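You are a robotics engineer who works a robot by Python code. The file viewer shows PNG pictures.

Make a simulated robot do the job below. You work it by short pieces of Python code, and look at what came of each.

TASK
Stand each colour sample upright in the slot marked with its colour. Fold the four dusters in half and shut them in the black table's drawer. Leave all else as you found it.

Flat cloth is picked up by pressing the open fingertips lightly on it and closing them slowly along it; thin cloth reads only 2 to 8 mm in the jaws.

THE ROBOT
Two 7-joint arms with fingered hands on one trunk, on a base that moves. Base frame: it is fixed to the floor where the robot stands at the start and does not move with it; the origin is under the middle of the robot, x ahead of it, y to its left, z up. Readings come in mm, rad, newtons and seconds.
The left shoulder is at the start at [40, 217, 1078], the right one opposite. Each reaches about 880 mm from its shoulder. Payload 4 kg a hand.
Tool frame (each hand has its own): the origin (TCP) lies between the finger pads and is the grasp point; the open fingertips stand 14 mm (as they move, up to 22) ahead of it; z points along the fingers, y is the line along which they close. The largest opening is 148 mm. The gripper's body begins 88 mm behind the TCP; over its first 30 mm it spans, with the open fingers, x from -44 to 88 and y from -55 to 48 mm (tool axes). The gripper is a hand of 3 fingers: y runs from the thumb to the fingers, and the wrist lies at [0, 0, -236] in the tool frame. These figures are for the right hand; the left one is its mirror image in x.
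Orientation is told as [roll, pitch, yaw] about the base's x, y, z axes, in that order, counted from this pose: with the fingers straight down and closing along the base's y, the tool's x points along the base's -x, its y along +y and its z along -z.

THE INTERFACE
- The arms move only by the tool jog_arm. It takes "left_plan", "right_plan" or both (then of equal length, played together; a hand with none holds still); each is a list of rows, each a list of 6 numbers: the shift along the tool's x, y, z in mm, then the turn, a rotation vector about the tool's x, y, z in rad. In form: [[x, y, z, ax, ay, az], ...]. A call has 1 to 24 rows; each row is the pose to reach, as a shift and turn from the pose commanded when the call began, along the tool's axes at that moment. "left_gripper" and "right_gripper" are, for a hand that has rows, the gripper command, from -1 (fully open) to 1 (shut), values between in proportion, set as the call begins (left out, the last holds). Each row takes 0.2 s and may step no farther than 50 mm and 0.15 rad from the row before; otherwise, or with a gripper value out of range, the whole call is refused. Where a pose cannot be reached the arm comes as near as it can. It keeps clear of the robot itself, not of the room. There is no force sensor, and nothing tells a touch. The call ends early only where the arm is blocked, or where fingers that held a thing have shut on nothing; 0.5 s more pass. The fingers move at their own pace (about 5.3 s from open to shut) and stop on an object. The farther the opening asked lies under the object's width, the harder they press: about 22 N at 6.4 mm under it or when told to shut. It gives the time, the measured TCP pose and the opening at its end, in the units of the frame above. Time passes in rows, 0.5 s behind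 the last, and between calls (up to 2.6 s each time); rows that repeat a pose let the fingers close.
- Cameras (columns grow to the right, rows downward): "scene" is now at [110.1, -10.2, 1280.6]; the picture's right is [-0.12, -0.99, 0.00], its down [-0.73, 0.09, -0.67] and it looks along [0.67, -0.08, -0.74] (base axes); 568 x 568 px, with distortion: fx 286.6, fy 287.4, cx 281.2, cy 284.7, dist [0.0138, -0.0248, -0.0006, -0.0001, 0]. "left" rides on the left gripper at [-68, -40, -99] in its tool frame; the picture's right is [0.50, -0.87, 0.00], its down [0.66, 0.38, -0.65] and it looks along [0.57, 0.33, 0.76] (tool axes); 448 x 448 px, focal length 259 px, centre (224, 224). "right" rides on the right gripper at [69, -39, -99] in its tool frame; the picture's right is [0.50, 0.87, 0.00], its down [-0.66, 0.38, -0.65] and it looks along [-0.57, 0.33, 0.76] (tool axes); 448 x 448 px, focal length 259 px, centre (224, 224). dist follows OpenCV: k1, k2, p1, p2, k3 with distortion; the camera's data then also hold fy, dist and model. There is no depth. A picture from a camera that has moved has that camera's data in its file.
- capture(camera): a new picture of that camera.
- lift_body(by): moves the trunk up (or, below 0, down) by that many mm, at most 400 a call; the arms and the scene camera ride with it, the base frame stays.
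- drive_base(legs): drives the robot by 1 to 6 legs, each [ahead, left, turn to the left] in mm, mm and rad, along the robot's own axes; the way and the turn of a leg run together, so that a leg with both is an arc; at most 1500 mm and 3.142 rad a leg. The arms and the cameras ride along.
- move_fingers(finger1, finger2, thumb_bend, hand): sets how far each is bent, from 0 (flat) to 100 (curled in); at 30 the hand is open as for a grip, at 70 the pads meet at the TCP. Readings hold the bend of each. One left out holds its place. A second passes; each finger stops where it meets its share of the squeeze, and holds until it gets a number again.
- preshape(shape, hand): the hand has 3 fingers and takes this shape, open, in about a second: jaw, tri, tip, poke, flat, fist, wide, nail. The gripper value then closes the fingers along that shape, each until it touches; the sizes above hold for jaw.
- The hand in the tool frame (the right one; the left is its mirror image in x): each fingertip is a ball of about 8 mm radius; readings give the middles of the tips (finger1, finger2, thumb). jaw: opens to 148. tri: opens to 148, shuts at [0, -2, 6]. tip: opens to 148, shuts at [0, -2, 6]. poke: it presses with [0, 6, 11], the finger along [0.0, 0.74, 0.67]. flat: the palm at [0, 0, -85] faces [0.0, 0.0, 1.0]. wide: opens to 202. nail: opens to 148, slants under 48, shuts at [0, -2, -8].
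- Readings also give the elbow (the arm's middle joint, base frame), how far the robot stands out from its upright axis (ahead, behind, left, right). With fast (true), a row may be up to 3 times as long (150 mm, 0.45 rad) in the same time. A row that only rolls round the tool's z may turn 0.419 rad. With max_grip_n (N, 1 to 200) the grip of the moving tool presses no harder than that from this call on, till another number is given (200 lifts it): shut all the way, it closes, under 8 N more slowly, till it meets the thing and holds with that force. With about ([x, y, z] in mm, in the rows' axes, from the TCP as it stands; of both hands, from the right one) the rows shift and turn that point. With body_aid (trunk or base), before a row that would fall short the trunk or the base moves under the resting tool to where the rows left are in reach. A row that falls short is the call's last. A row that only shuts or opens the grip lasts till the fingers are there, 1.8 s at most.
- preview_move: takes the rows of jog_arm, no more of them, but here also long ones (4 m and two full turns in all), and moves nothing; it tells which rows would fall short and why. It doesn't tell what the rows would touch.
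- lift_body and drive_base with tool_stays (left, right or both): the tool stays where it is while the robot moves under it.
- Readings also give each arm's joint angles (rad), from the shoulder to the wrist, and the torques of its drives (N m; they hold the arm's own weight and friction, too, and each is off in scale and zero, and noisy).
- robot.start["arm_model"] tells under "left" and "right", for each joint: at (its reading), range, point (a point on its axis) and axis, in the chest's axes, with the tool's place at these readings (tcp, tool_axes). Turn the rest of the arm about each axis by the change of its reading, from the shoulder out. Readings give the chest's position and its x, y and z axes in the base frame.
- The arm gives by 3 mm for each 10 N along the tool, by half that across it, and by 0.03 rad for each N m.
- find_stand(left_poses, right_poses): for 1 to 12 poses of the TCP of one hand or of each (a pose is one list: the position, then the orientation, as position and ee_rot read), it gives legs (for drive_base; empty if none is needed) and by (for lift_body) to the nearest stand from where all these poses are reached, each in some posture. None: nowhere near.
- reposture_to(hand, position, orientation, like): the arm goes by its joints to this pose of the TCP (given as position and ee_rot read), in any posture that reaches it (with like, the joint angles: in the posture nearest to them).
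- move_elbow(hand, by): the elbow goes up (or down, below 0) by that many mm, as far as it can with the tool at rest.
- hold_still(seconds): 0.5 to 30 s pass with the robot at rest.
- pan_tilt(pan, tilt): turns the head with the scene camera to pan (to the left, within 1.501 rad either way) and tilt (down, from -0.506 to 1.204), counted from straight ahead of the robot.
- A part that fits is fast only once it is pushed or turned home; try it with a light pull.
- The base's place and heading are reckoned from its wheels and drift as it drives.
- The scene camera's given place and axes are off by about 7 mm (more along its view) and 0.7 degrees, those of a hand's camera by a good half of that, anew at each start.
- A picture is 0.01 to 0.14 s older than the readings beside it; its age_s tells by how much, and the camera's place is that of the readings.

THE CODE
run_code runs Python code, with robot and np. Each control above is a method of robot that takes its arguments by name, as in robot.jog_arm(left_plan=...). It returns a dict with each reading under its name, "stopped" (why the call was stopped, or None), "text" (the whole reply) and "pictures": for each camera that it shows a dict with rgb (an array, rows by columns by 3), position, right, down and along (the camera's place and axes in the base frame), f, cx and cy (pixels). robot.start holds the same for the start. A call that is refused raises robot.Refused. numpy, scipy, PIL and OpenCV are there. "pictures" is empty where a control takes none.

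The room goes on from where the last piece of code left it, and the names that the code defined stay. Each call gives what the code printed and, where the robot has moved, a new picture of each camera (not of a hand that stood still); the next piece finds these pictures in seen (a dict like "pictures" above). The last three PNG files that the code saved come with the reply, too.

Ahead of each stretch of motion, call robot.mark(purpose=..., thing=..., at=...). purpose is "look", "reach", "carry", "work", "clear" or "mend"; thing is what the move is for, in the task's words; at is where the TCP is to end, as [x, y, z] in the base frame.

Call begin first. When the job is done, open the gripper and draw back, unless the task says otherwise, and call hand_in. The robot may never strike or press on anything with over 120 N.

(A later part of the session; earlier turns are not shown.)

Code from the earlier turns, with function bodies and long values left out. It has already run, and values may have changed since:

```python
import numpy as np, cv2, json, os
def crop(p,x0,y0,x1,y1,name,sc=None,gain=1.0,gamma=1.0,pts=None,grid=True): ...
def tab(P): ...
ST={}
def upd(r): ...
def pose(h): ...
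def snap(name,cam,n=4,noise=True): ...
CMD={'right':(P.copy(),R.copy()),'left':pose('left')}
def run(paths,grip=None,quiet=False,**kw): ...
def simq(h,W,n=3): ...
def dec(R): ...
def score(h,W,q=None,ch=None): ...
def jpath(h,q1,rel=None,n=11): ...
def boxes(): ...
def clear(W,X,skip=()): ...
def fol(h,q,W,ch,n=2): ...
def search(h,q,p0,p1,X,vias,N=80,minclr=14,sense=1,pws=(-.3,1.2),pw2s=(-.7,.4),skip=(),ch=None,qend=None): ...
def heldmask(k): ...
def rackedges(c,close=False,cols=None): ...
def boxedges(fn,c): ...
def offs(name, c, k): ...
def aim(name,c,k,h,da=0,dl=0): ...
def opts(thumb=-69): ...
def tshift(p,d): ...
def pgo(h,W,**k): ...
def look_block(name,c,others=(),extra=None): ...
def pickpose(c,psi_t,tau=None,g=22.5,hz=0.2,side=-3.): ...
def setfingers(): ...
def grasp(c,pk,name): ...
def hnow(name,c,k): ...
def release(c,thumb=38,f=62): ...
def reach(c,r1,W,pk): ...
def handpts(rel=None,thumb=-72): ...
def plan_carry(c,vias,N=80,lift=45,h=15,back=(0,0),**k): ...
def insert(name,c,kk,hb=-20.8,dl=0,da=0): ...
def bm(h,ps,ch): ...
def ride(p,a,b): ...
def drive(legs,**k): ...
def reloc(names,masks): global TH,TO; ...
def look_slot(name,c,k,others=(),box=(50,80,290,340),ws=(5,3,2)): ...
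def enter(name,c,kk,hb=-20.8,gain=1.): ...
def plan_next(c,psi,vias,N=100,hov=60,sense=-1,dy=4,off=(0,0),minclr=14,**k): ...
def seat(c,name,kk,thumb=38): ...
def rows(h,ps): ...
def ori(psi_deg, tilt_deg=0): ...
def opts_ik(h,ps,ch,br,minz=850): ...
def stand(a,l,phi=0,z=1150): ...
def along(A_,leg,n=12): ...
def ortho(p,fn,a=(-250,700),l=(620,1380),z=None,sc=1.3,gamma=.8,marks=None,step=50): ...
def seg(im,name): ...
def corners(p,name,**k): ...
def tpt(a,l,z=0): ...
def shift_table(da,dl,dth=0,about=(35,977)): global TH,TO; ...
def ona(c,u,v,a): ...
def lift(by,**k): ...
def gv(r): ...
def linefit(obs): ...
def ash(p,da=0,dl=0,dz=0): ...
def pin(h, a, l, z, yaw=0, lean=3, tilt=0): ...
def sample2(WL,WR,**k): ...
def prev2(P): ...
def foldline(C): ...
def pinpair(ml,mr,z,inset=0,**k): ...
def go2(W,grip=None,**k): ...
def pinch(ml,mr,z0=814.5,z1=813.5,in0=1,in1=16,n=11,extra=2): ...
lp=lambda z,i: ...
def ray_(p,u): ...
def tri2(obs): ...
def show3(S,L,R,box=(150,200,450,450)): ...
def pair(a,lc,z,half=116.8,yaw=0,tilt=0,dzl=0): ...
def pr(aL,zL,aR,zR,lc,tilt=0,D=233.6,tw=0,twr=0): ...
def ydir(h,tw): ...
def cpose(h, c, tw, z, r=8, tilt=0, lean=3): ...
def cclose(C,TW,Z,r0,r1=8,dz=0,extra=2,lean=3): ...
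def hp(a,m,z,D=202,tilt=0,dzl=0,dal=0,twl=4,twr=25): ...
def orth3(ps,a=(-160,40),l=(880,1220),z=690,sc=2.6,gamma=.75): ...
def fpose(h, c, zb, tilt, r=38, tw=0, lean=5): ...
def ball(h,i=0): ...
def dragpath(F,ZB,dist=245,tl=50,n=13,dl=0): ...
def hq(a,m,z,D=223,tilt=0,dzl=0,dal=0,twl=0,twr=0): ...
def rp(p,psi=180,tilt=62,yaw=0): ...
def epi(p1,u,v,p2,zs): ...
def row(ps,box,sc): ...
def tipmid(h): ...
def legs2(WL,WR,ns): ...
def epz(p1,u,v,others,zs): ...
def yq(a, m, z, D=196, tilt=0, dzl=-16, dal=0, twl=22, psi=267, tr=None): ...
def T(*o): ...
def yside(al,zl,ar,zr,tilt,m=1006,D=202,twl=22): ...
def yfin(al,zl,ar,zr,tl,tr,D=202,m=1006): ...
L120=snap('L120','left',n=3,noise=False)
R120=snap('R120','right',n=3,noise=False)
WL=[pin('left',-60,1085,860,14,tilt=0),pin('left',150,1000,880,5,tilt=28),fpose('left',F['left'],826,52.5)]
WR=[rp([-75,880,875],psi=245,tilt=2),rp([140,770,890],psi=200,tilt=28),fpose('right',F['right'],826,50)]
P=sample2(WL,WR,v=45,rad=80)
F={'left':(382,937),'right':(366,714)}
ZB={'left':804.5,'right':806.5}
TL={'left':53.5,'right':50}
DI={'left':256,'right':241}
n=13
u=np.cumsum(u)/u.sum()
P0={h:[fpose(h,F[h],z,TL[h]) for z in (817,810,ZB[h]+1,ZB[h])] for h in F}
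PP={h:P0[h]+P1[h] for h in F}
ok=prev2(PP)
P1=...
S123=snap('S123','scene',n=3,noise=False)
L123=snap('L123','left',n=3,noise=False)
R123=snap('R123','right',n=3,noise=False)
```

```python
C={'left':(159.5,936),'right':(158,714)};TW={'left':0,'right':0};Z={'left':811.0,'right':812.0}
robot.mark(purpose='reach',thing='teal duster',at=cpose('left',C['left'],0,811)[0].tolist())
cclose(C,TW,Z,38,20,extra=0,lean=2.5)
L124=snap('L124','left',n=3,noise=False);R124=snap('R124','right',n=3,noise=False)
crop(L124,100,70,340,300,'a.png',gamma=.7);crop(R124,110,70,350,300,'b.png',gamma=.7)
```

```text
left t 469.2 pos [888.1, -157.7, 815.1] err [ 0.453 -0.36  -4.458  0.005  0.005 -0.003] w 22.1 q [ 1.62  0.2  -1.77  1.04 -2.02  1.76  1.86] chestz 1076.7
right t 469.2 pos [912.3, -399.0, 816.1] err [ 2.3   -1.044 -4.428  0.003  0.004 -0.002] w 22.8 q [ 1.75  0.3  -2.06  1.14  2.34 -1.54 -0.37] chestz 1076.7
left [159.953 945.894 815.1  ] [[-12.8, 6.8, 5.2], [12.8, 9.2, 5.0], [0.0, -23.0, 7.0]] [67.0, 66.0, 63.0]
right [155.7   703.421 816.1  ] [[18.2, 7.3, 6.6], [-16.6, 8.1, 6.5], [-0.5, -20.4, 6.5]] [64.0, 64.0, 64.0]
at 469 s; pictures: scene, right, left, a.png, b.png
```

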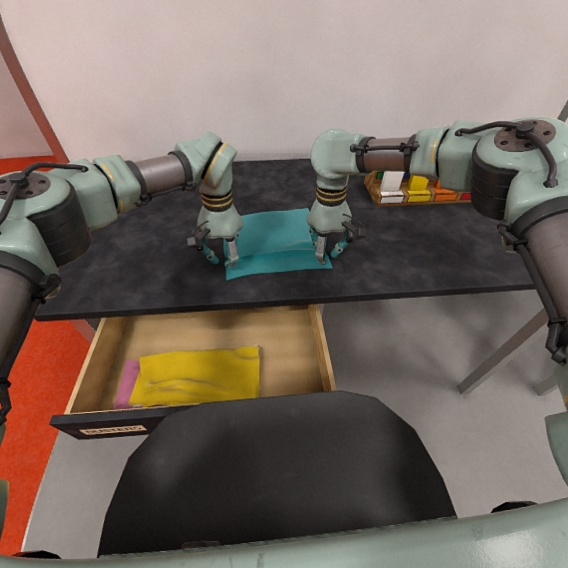

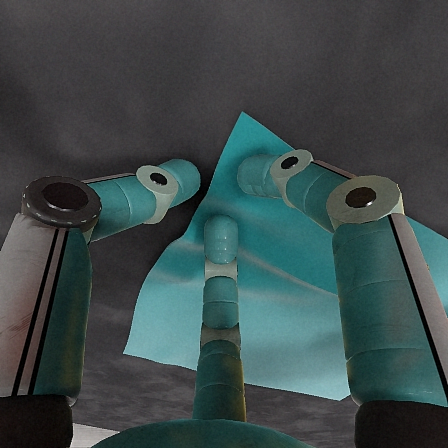

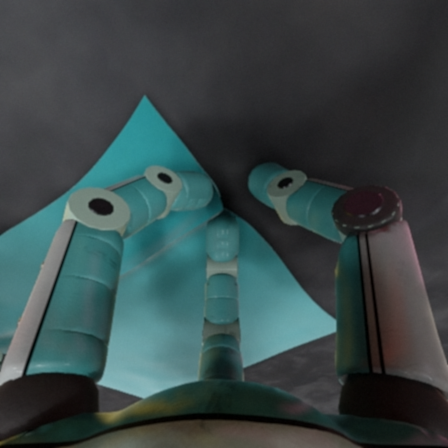

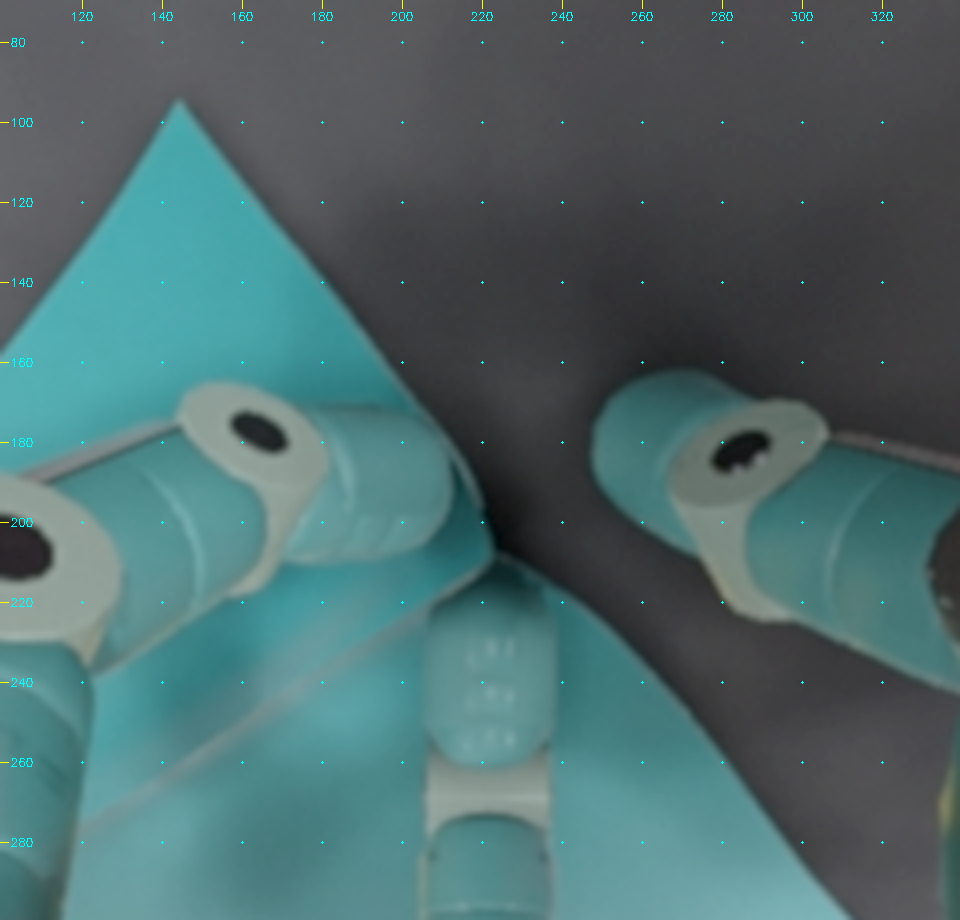

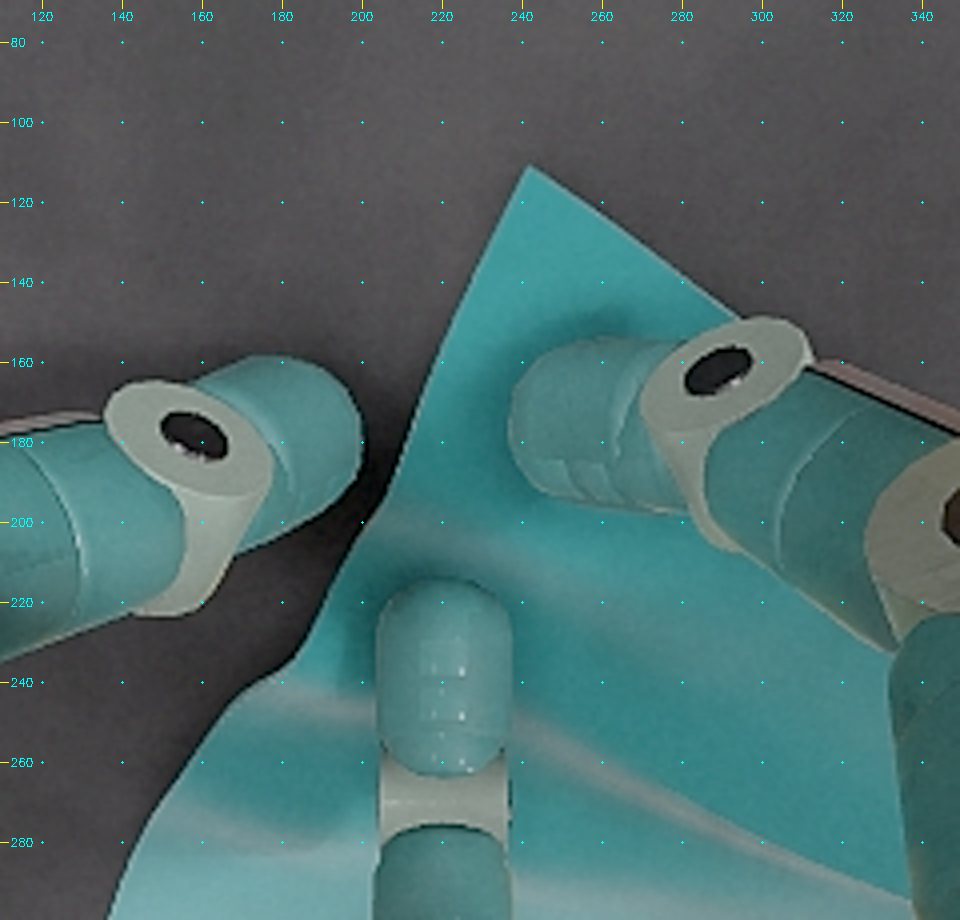

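```python
S124=snap('S124','scene',n=4,noise=False)
orth3([S124,L124,R124],a=(70,240),l=(650,990),z=803,sc=3)
for h in F: print(h,[np.round(ball(h,i),1) for i in range(3)])
crop(S124,190,190,370,300,'b.png',gamma=.7)
```

```text
left [array([147.2, 939.3, 809.5]), array([172.8, 937. , 809.7]), array([159.9, 969.2, 809.2])]
right [array([137.5, 710.4, 809.2]), array([172.3, 711.2, 809.2]), array([156.2, 682.7, 810.6])]
at 469 s; pictures: a.png, b.png
```

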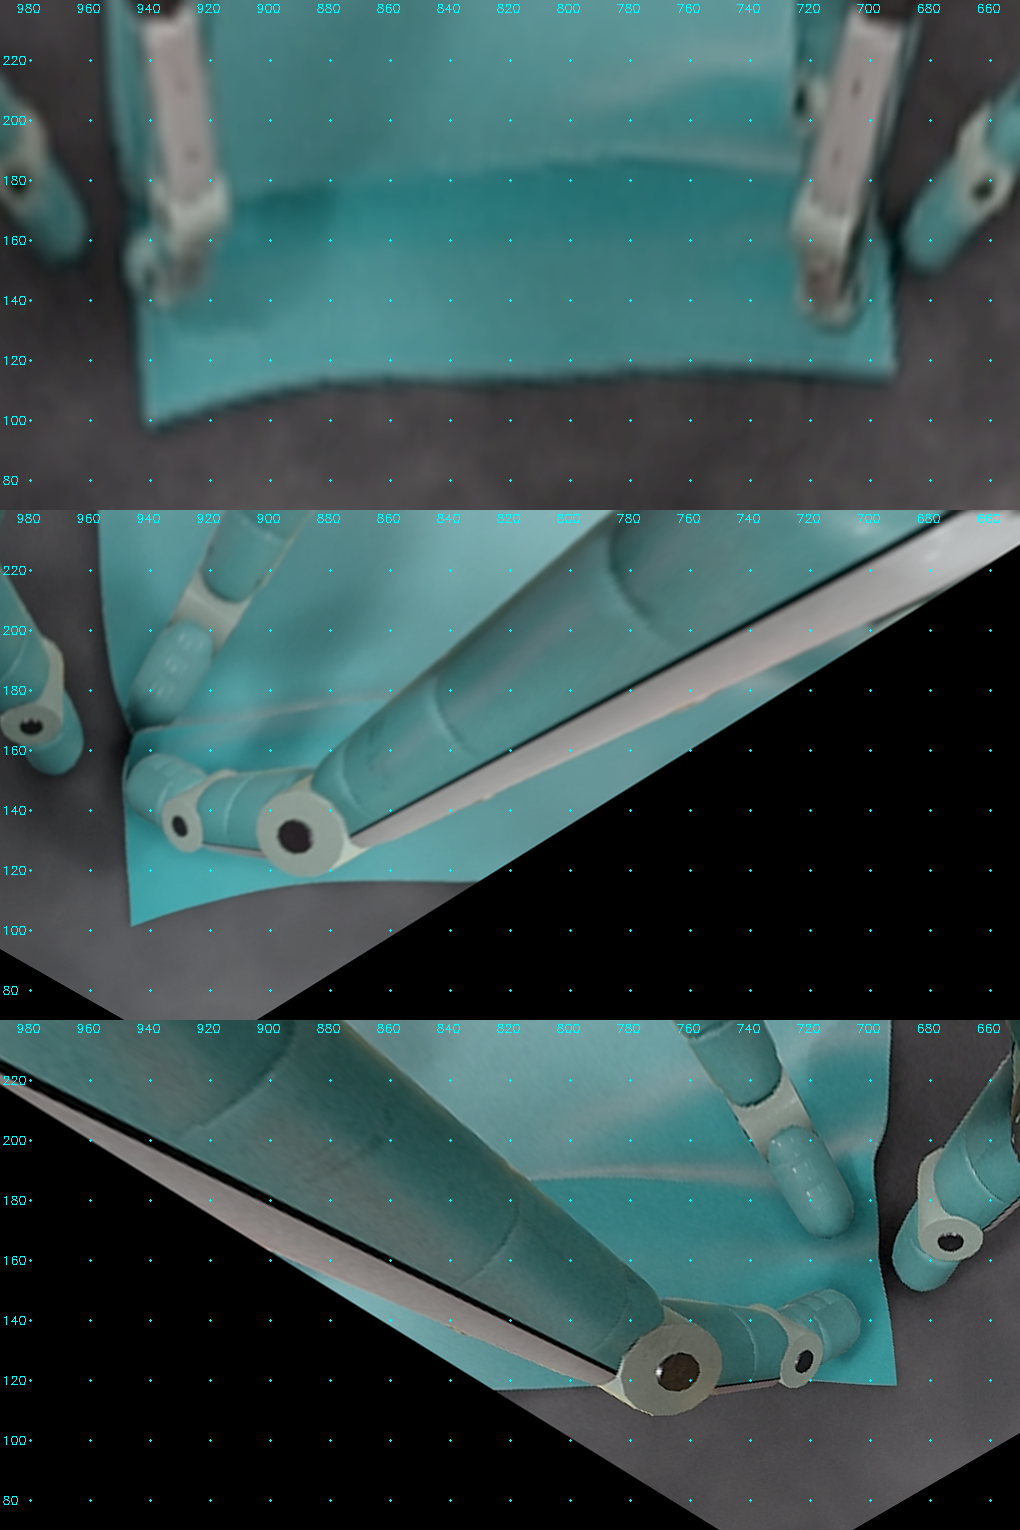

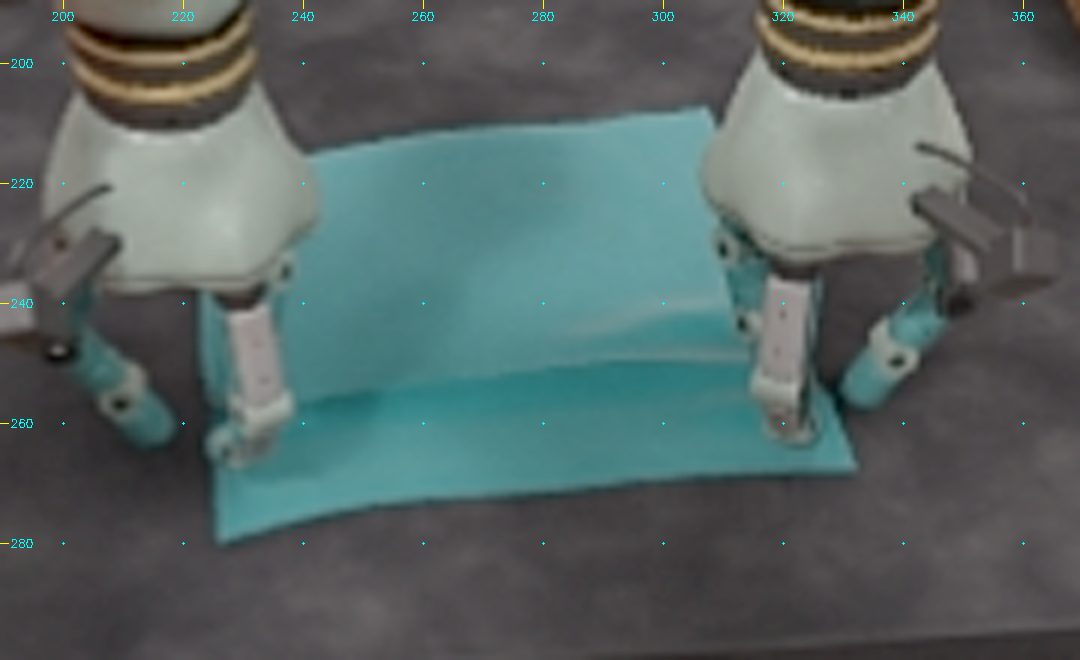

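```python
C={'left':(160,930),'right':(157,717)}
run({h:[cpose(h,C[h],0,Z[h]+.3,20,lean=2.5)] for h in C})
for h in C:
    upd(robot.move_fingers(finger1=78,finger2=78,thumb_bend=65,hand=h))
for h in C:
    t=np.array(ST[h+'_fingertips']);print(h,t,ST[h+'_bend'],np.linalg.norm(t[0]-t[1]),[np.round(ball(h,i),1) for i in range(3)])
L125=snap('L125','left',n=3,noise=False);R125=snap('R125','right',n=3,noise=False)
crop(L125,100,70,340,300,'a.png',gamma=.7);crop(R125,110,70,350,300,'b.png',gamma=.7)
```

```text
left t 470.2 pos [889.7, -161.6, 816.3] err [ 1.085 -2.337 -5.273  0.005  0.005 -0.005] w 24.5 q [ 1.62  0.18 -1.77  1.02 -2.02  1.76  1.85] chestz 1076.6
right t 470.2 pos [911.4, -396.9, 815.7] err [ 1.948 -1.822 -3.694  0.005 -0.    -0.002] w 23.8 q [ 1.75  0.3  -2.06  1.15  2.34 -1.54 -0.36] chestz 1076.6
left [[ -6.5  -2.1   1.6]
 [  7.7  -2.4   0.9]
 [  0.1 -18.1   3.5]] [73.0, 72.0, 62.0] 14.220407870381214 [array([154.2, 940.7, 810.5]), array([168.4, 941. , 811.3]), array([160.8, 956.8, 809.4])]
right [[  8.1   0.8   2. ]
 [ -8.1   0.3   1.6]
 [ -0.4 -16.6   5.8]] [72.0, 71.0, 65.0] 16.212649382503773 [array([147.2, 708.2, 811.8]), array([163.4, 707.7, 812.2]), array([155.7, 690.6, 808.8])]
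at 474 s; pictures: scene, right, left, a.png, b.png
```

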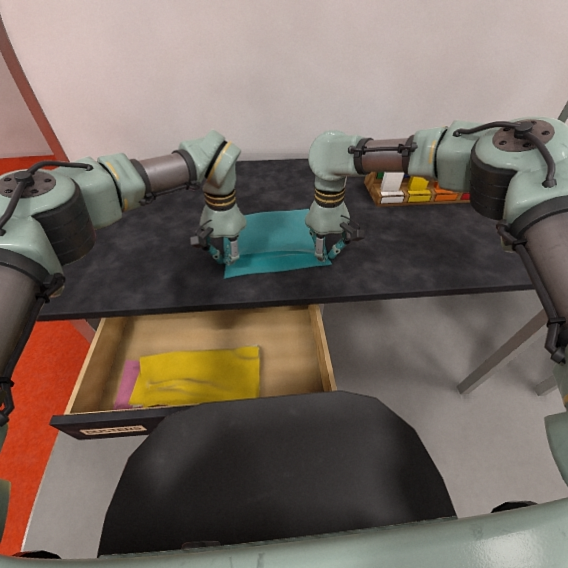

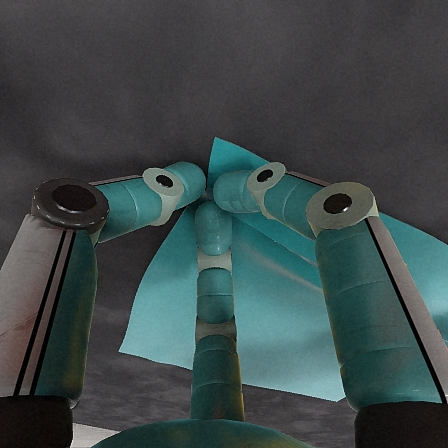

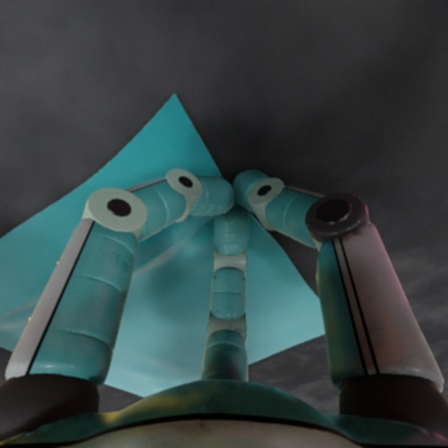

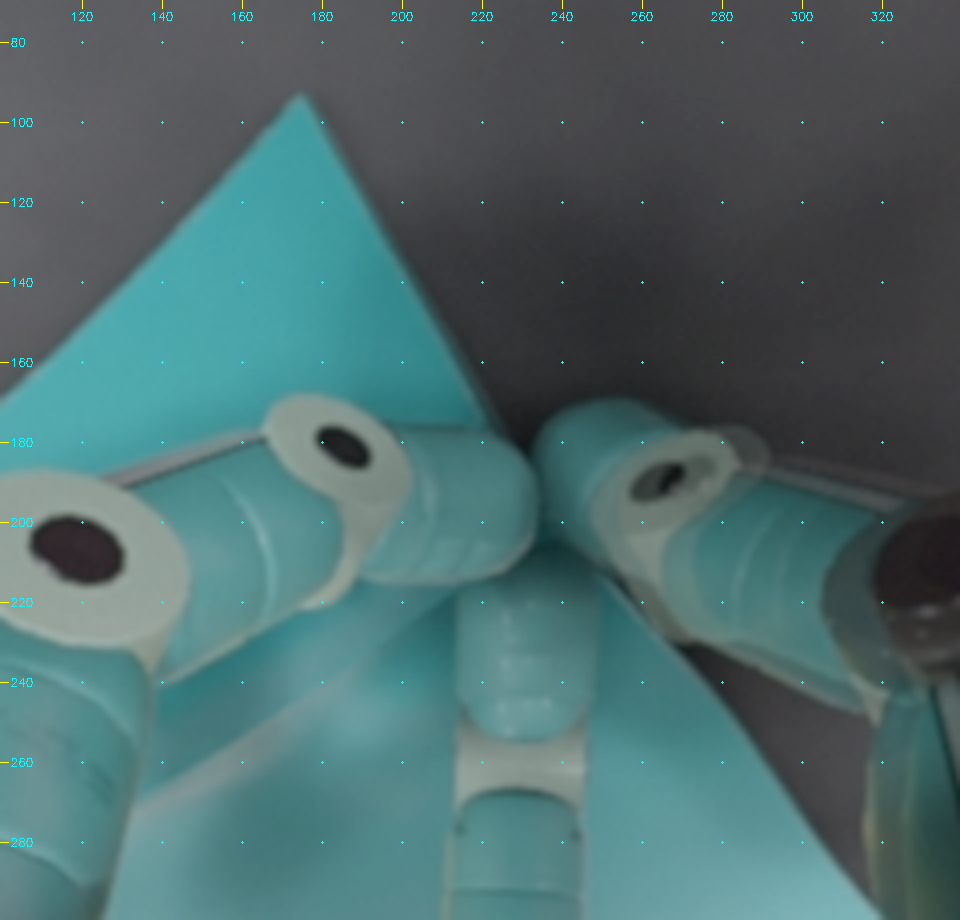

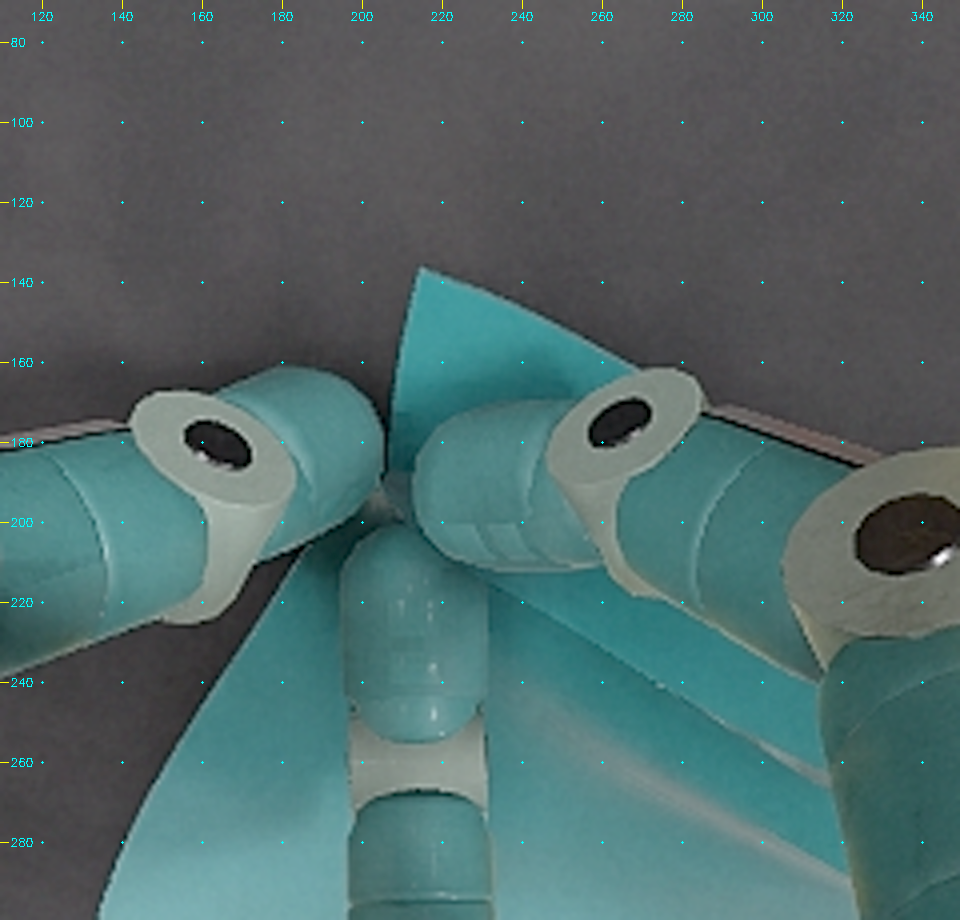

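```python
robot.mark(purpose='carry',thing='teal duster',at=cpose('left',C['left'],0,840,20,lean=2.5)[0].tolist())
run({h:[cpose(h,(C[h][0]+d*.1,C[h][1]+(-1 if h=='left' else 1)*d*.06),0,Z[h]+d,20,lean=2.5) for d in (6,14,23,31)] for h in C})
for h in C:
    t=np.array(ST[h+'_fingertips']);print(h,t,ST[h+'_bend'],np.linalg.norm(t[0]-t[1]))
S126=snap('S126','scene',n=3,noise=False);L126=snap('L126','left',n=3,noise=False);R126=snap('R126','right',n=3,noise=False)
crop(L126,100,70,340,300,'a.png',gamma=.7);crop(R126,110,70,350,300,'b.png',gamma=.7);crop(S126,190,190,370,300,'c.png',gamma=.7)
```

```text
left t 476.3 pos [891.9, -165.3, 839.8] err [-0.264  0.047  1.83   0.005 -0.    -0.001] w 2.9 q [ 1.66  0.18 -1.77  1.02 -2.    1.8   1.83] chestz 1076.5
right t 476.3 pos [915.6, -392.4, 843.5] err [ 0.349  0.419 -0.889  0.003 -0.002  0.001] w 6.0 q [ 1.8   0.3  -2.04  1.14  2.38 -1.59 -0.35] chestz 1076.5
left [[ -7.1  -1.2   0.8]
 [  8.6  -0.7   1.1]
 [  0.1 -17.3   6.1]] [72.0, 72.0, 65.0] 15.710824294097366
right [[  7.5  -0.5   0.9]
 [ -8.1   0.3   1.6]
 [ -0.6 -18.9   6.9]] [72.0, 72.0, 65.0] 15.636176003102548
at 476 s; pictures: scene, right, left, a.png, b.png, c.png
```

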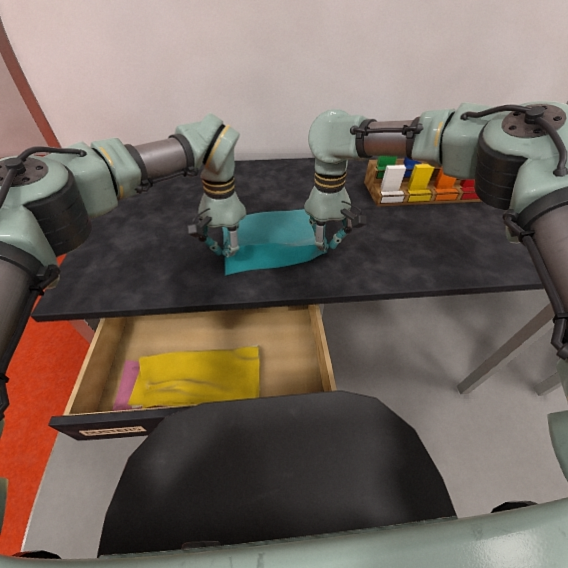

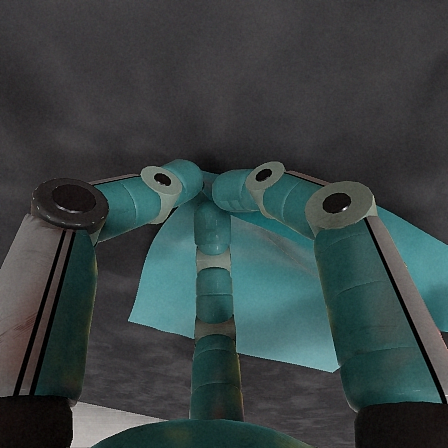

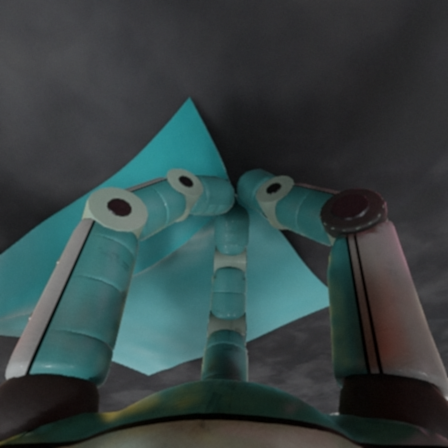

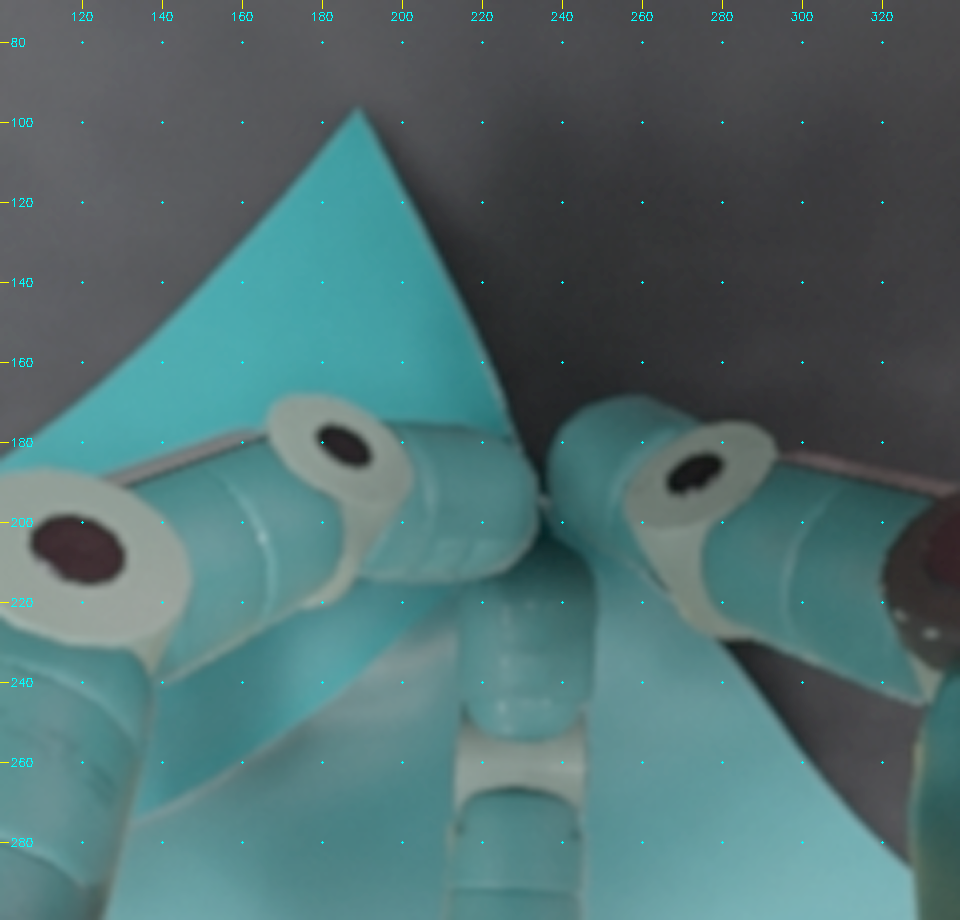

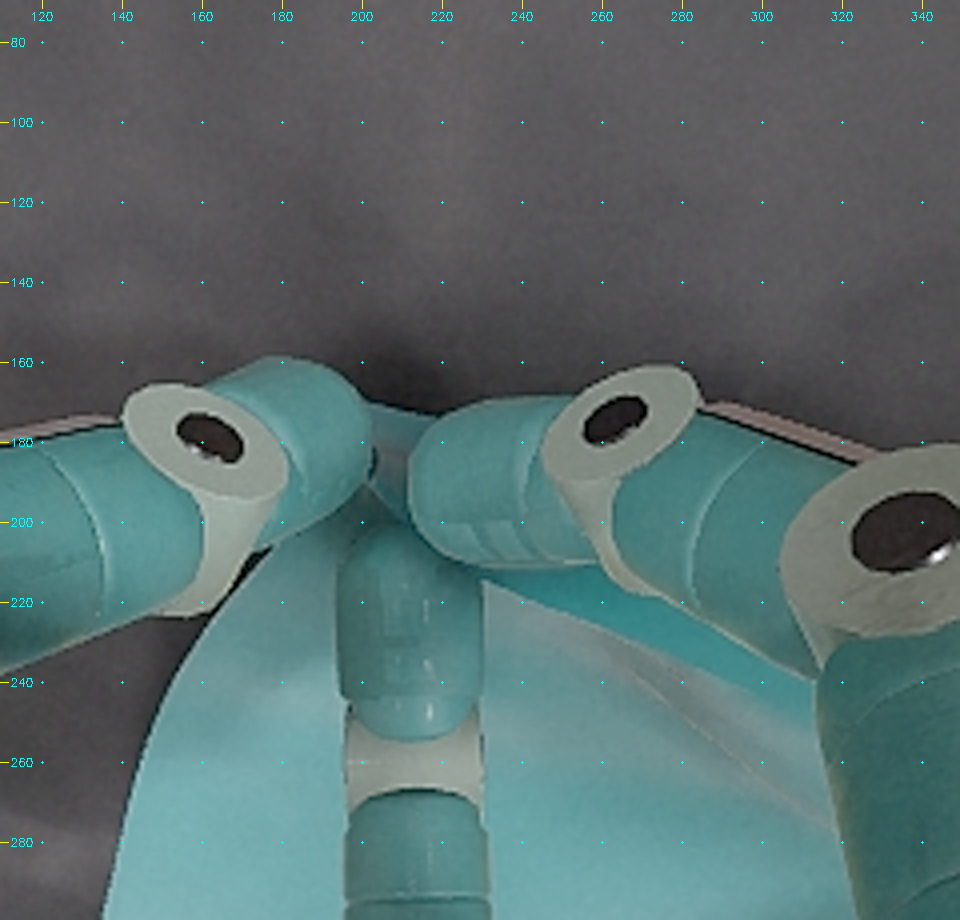

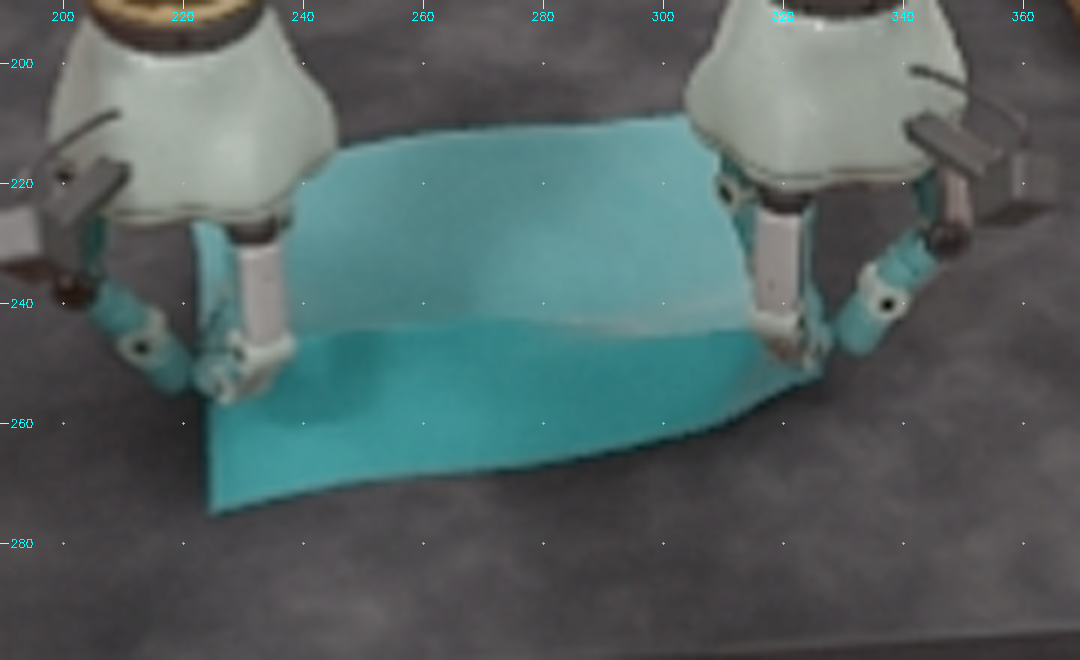

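```python
def tq(al,zl,ar,zr,tilt,m=1003,D=230,tr=None,twl=0,twr=0):
    hl=np.sqrt(D**2-(al-ar)**2-(zl-zr)**2)/2
    return {'left':pin('left',al,m+hl,zl,twl,lean=2.5,tilt=tilt),'right':pin('right',ar,m-hl,zr,twr,lean=2.5,tilt=tilt if tr is None else tr)}
print([tab(pose(h)[0]) for h in ('left','right')],[tab(CMD[h][0]) for h in ('left','right')])
Wf=[tq(128,925,124,940,2,m=828),tq(55,1005,55,1030,2,m=870),tq(-35,1000,-35,1026,-2,m=960),tq(-122,940,-122,967,-8,m=1003)]
P=legs2([w['left'] for w in Wf],[w['right'] for w in Wf],[4,4.5,4.5,4.5])
for h in P:
    W=[CMD[h]]+P[h];print(h,len(W),max(np.linalg.norm(W[i+1][0]-W[i][0]) for i in range(len(W)-1)),score(h,P[h]))
print(np.round([np.linalg.norm(a[0]-b[0]) for a,b in zip(P['left'],P['right'])]))
if prev2(P):
    robot.mark(purpose='carry',thing='teal duster',at=Wf[-1]['right'][0].tolist())
    run(P)
    S127=snap('S127','scene',n=3,noise=False);L127=snap('L127','left',n=3,noise=False);R127=snap('R127','right',n=3,noise=False)
    show3(S127,L127,R127,box=(40,260,320,450))
    for h in C:
        t=np.array(ST[h+'_fingertips']);print(h,ST[h+'_bend'],np.linalg.norm(t[0]-t[1]))
```

```text
[array([162.836, 937.901, 839.8  ]), array([159.751, 709.589, 843.5  ])] [array([163.1  , 937.869, 841.63 ]), array([160.1  , 709.131, 842.63 ])]
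left 19 31.68549841125948 {'err': np.float64(0.1), 'q2max': np.float64(0.99), 'marg': np.float64(0.27), 'q6': (np.float64(1.82), np.float64(2.11)), 'end': array([ 1.96,  0.99, -1.71,  2.24, -1.86,  2.06,  2.12]), 'elbz': 1110}
right 19 31.855702726435233 {'err': np.float64(0.1), 'q2max': np.float64(0.36), 'marg': np.float64(0.06), 'q6': (np.float64(-1.76), np.float64(-1.44)), 'end': array([ 2.23,  0.08, -1.92,  1.87,  2.73, -1.44,  0.33]), 'elbz': 1149}
[229. 229. 229. 230. 230. 230. 230. 230. 230. 230. 230. 230. 230. 230. 230. 230. 230. 230.]
left t 481.3 pos [587.5, -20.4, 939.4] err [-0.391 -0.252  0.672  0.001 -0.003 -0.001] w 2.9 q [ 1.96  0.98 -1.7   2.25 -1.86  2.07  2.13] chestz 1076.7
right t 481.3 pos [614.6, -246.6, 966.1] err [-0.044  0.912  0.864  0.001 -0.006  0.001] w 6.0 q [ 2.27  0.07 -1.95  1.89  2.74 -1.4   0.3 ] chestz 1076.7
left [72.0, 72.0, 65.0] 15.710824294097366
right [72.0, 72.0, 65.0] 15.636176003102548
at 483 s; pictures: scene, right, left, a.png, b.png
```

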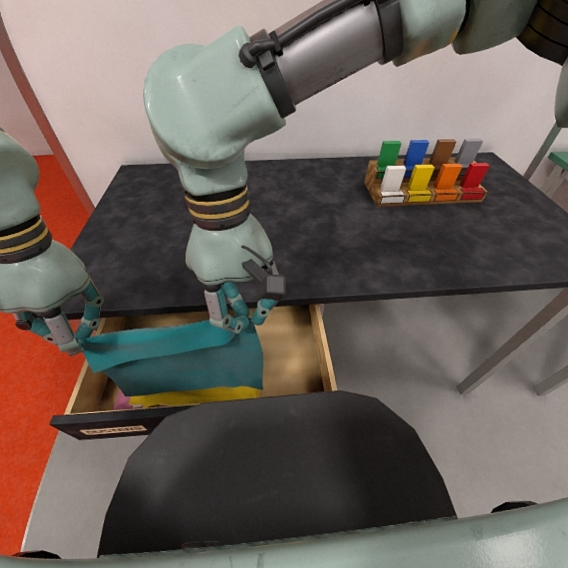

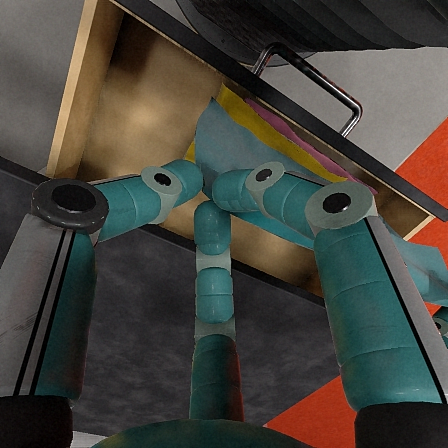

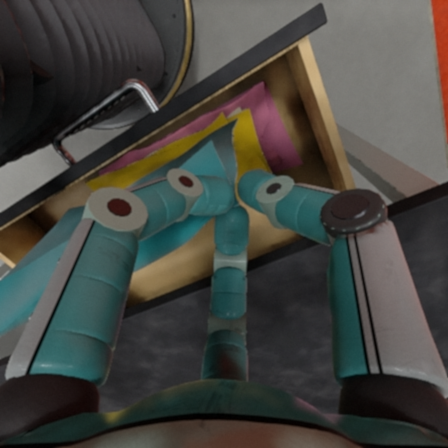

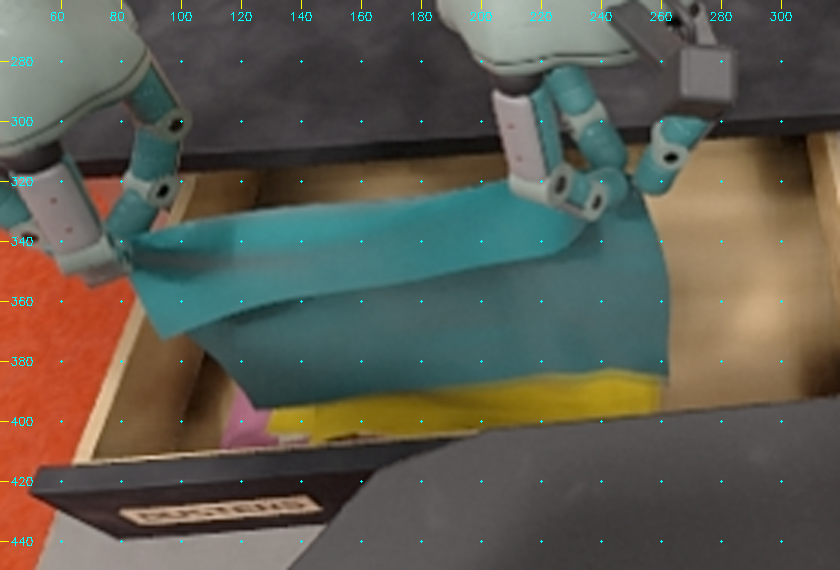

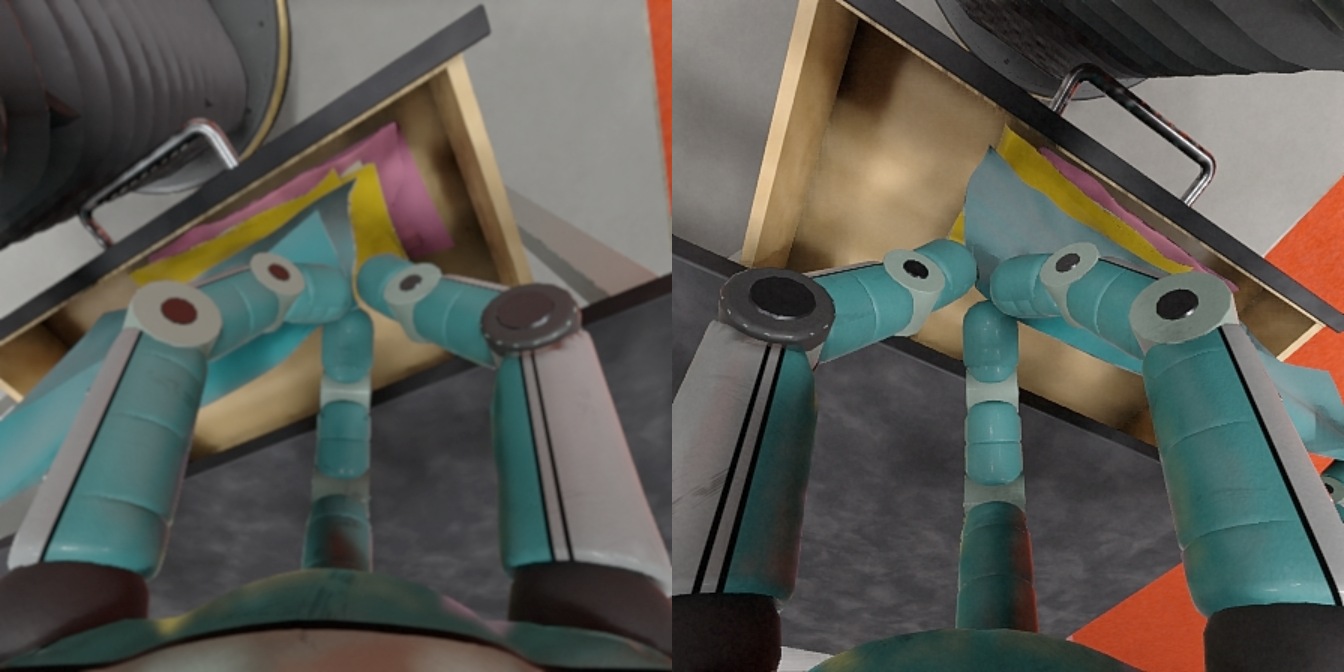

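```python
crop(L127,150,80,290,220,'a.png',gamma=.7);crop(R127,160,60,300,240,'b.png',gamma=.7);crop(S127,190,300,280,410,'c.png',gamma=.7)
T((S127,125,395.5),(L127,237,120))
T((S127,262,385),(R127,212,97))
T((S127,94,372),(L127,213,139))
print('yellow');T((R127,223,83),(R120,262,98));T((L127,224,112),(L120,213,110));T((L127,249,109),(L120,255,120))
```

```text
[-123. 1130.  743.] [array([ 0.2, -0.4]), array([-0.1, -0.7])]
[-138.  872.  772.] [array([-0.1,  0. ]), array([-0.1, -0.1])]
[-141. 1120.  874.] [array([-0.6,  1.1]), array([0.4, 2.6])]
yellow
[-151.  880.  687.] [array([-0.5, -0.5]), array([-0.8,  0.9])]
[-131. 1115.  686.] [array([-0.8, -0.5]), array([1. , 1.3])]
[-120. 1145.  698.] [array([-0.6, -0.9]), array([0.4, 1.7])]
at 483 s; pictures: a.png, b.png, c.png
```

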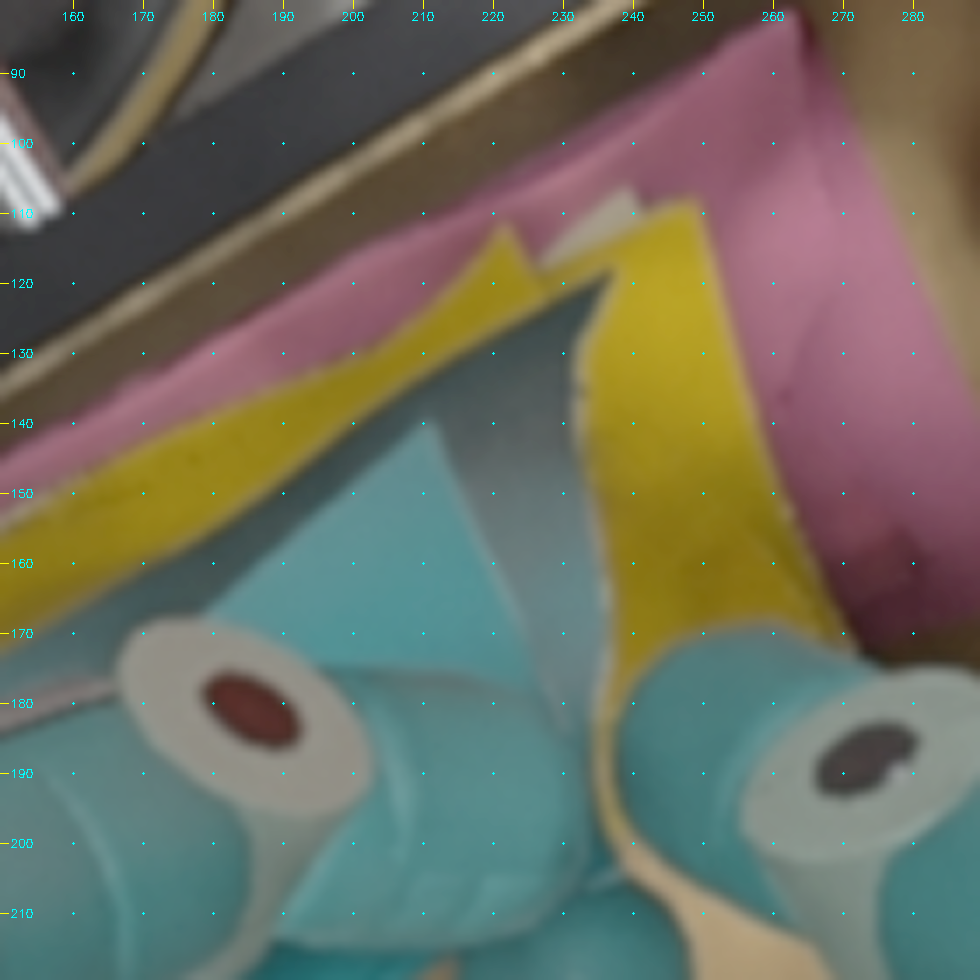

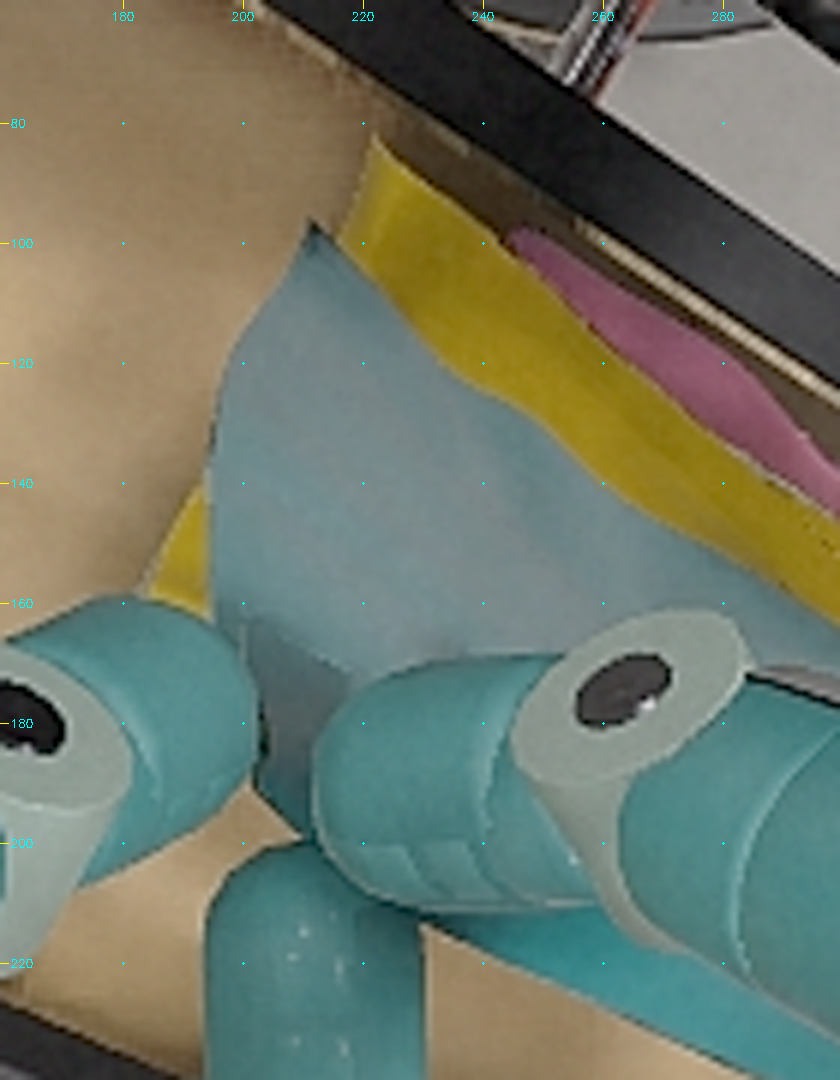

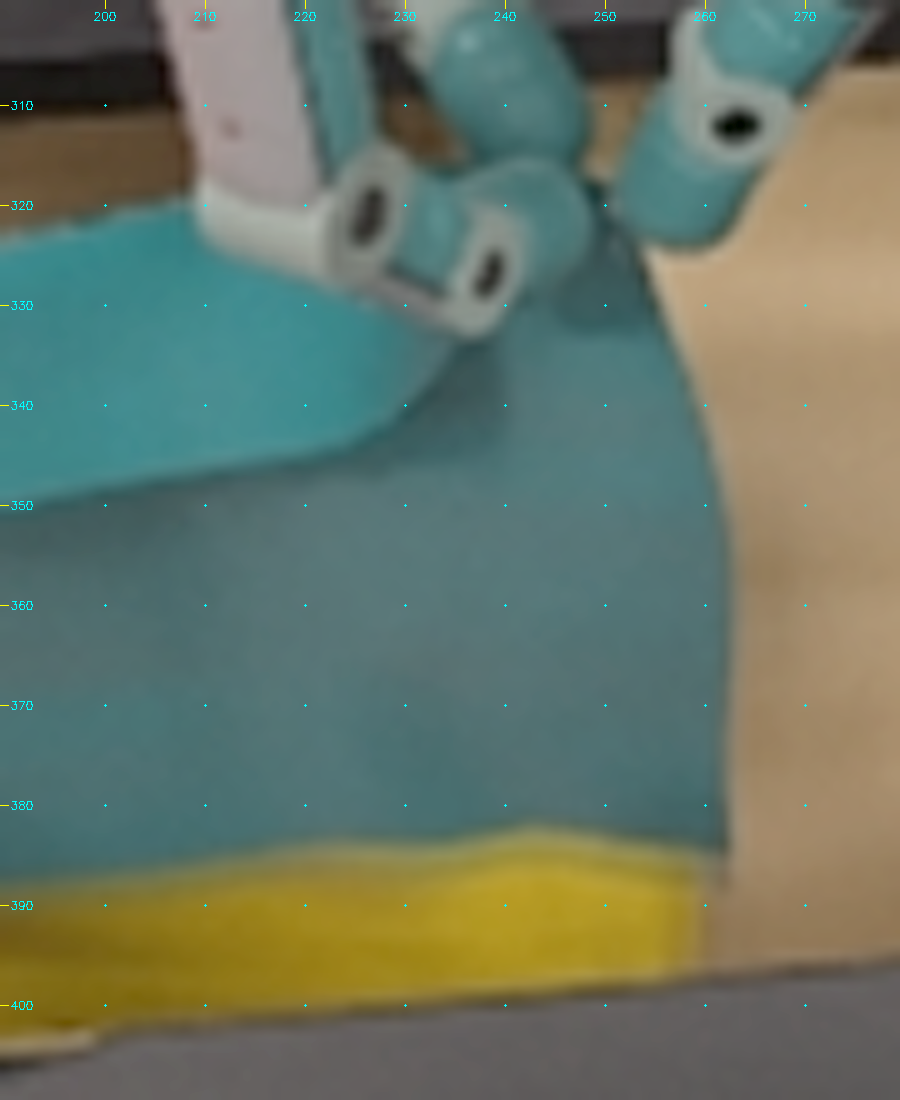

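```python
S128=snap('S128','scene',n=4,noise=False);L128=snap('L128','left',n=3,noise=False);R128=snap('R128','right',n=3,noise=False)
crop(S128,70,310,280,420,'a.png',gamma=.7);crop(R128,160,60,448,320,'b.png',gamma=.7);crop(L128,30,80,290,260,'c.png',gamma=.7)
```

```text
at 483 s; pictures: a.png, b.png, c.png
```

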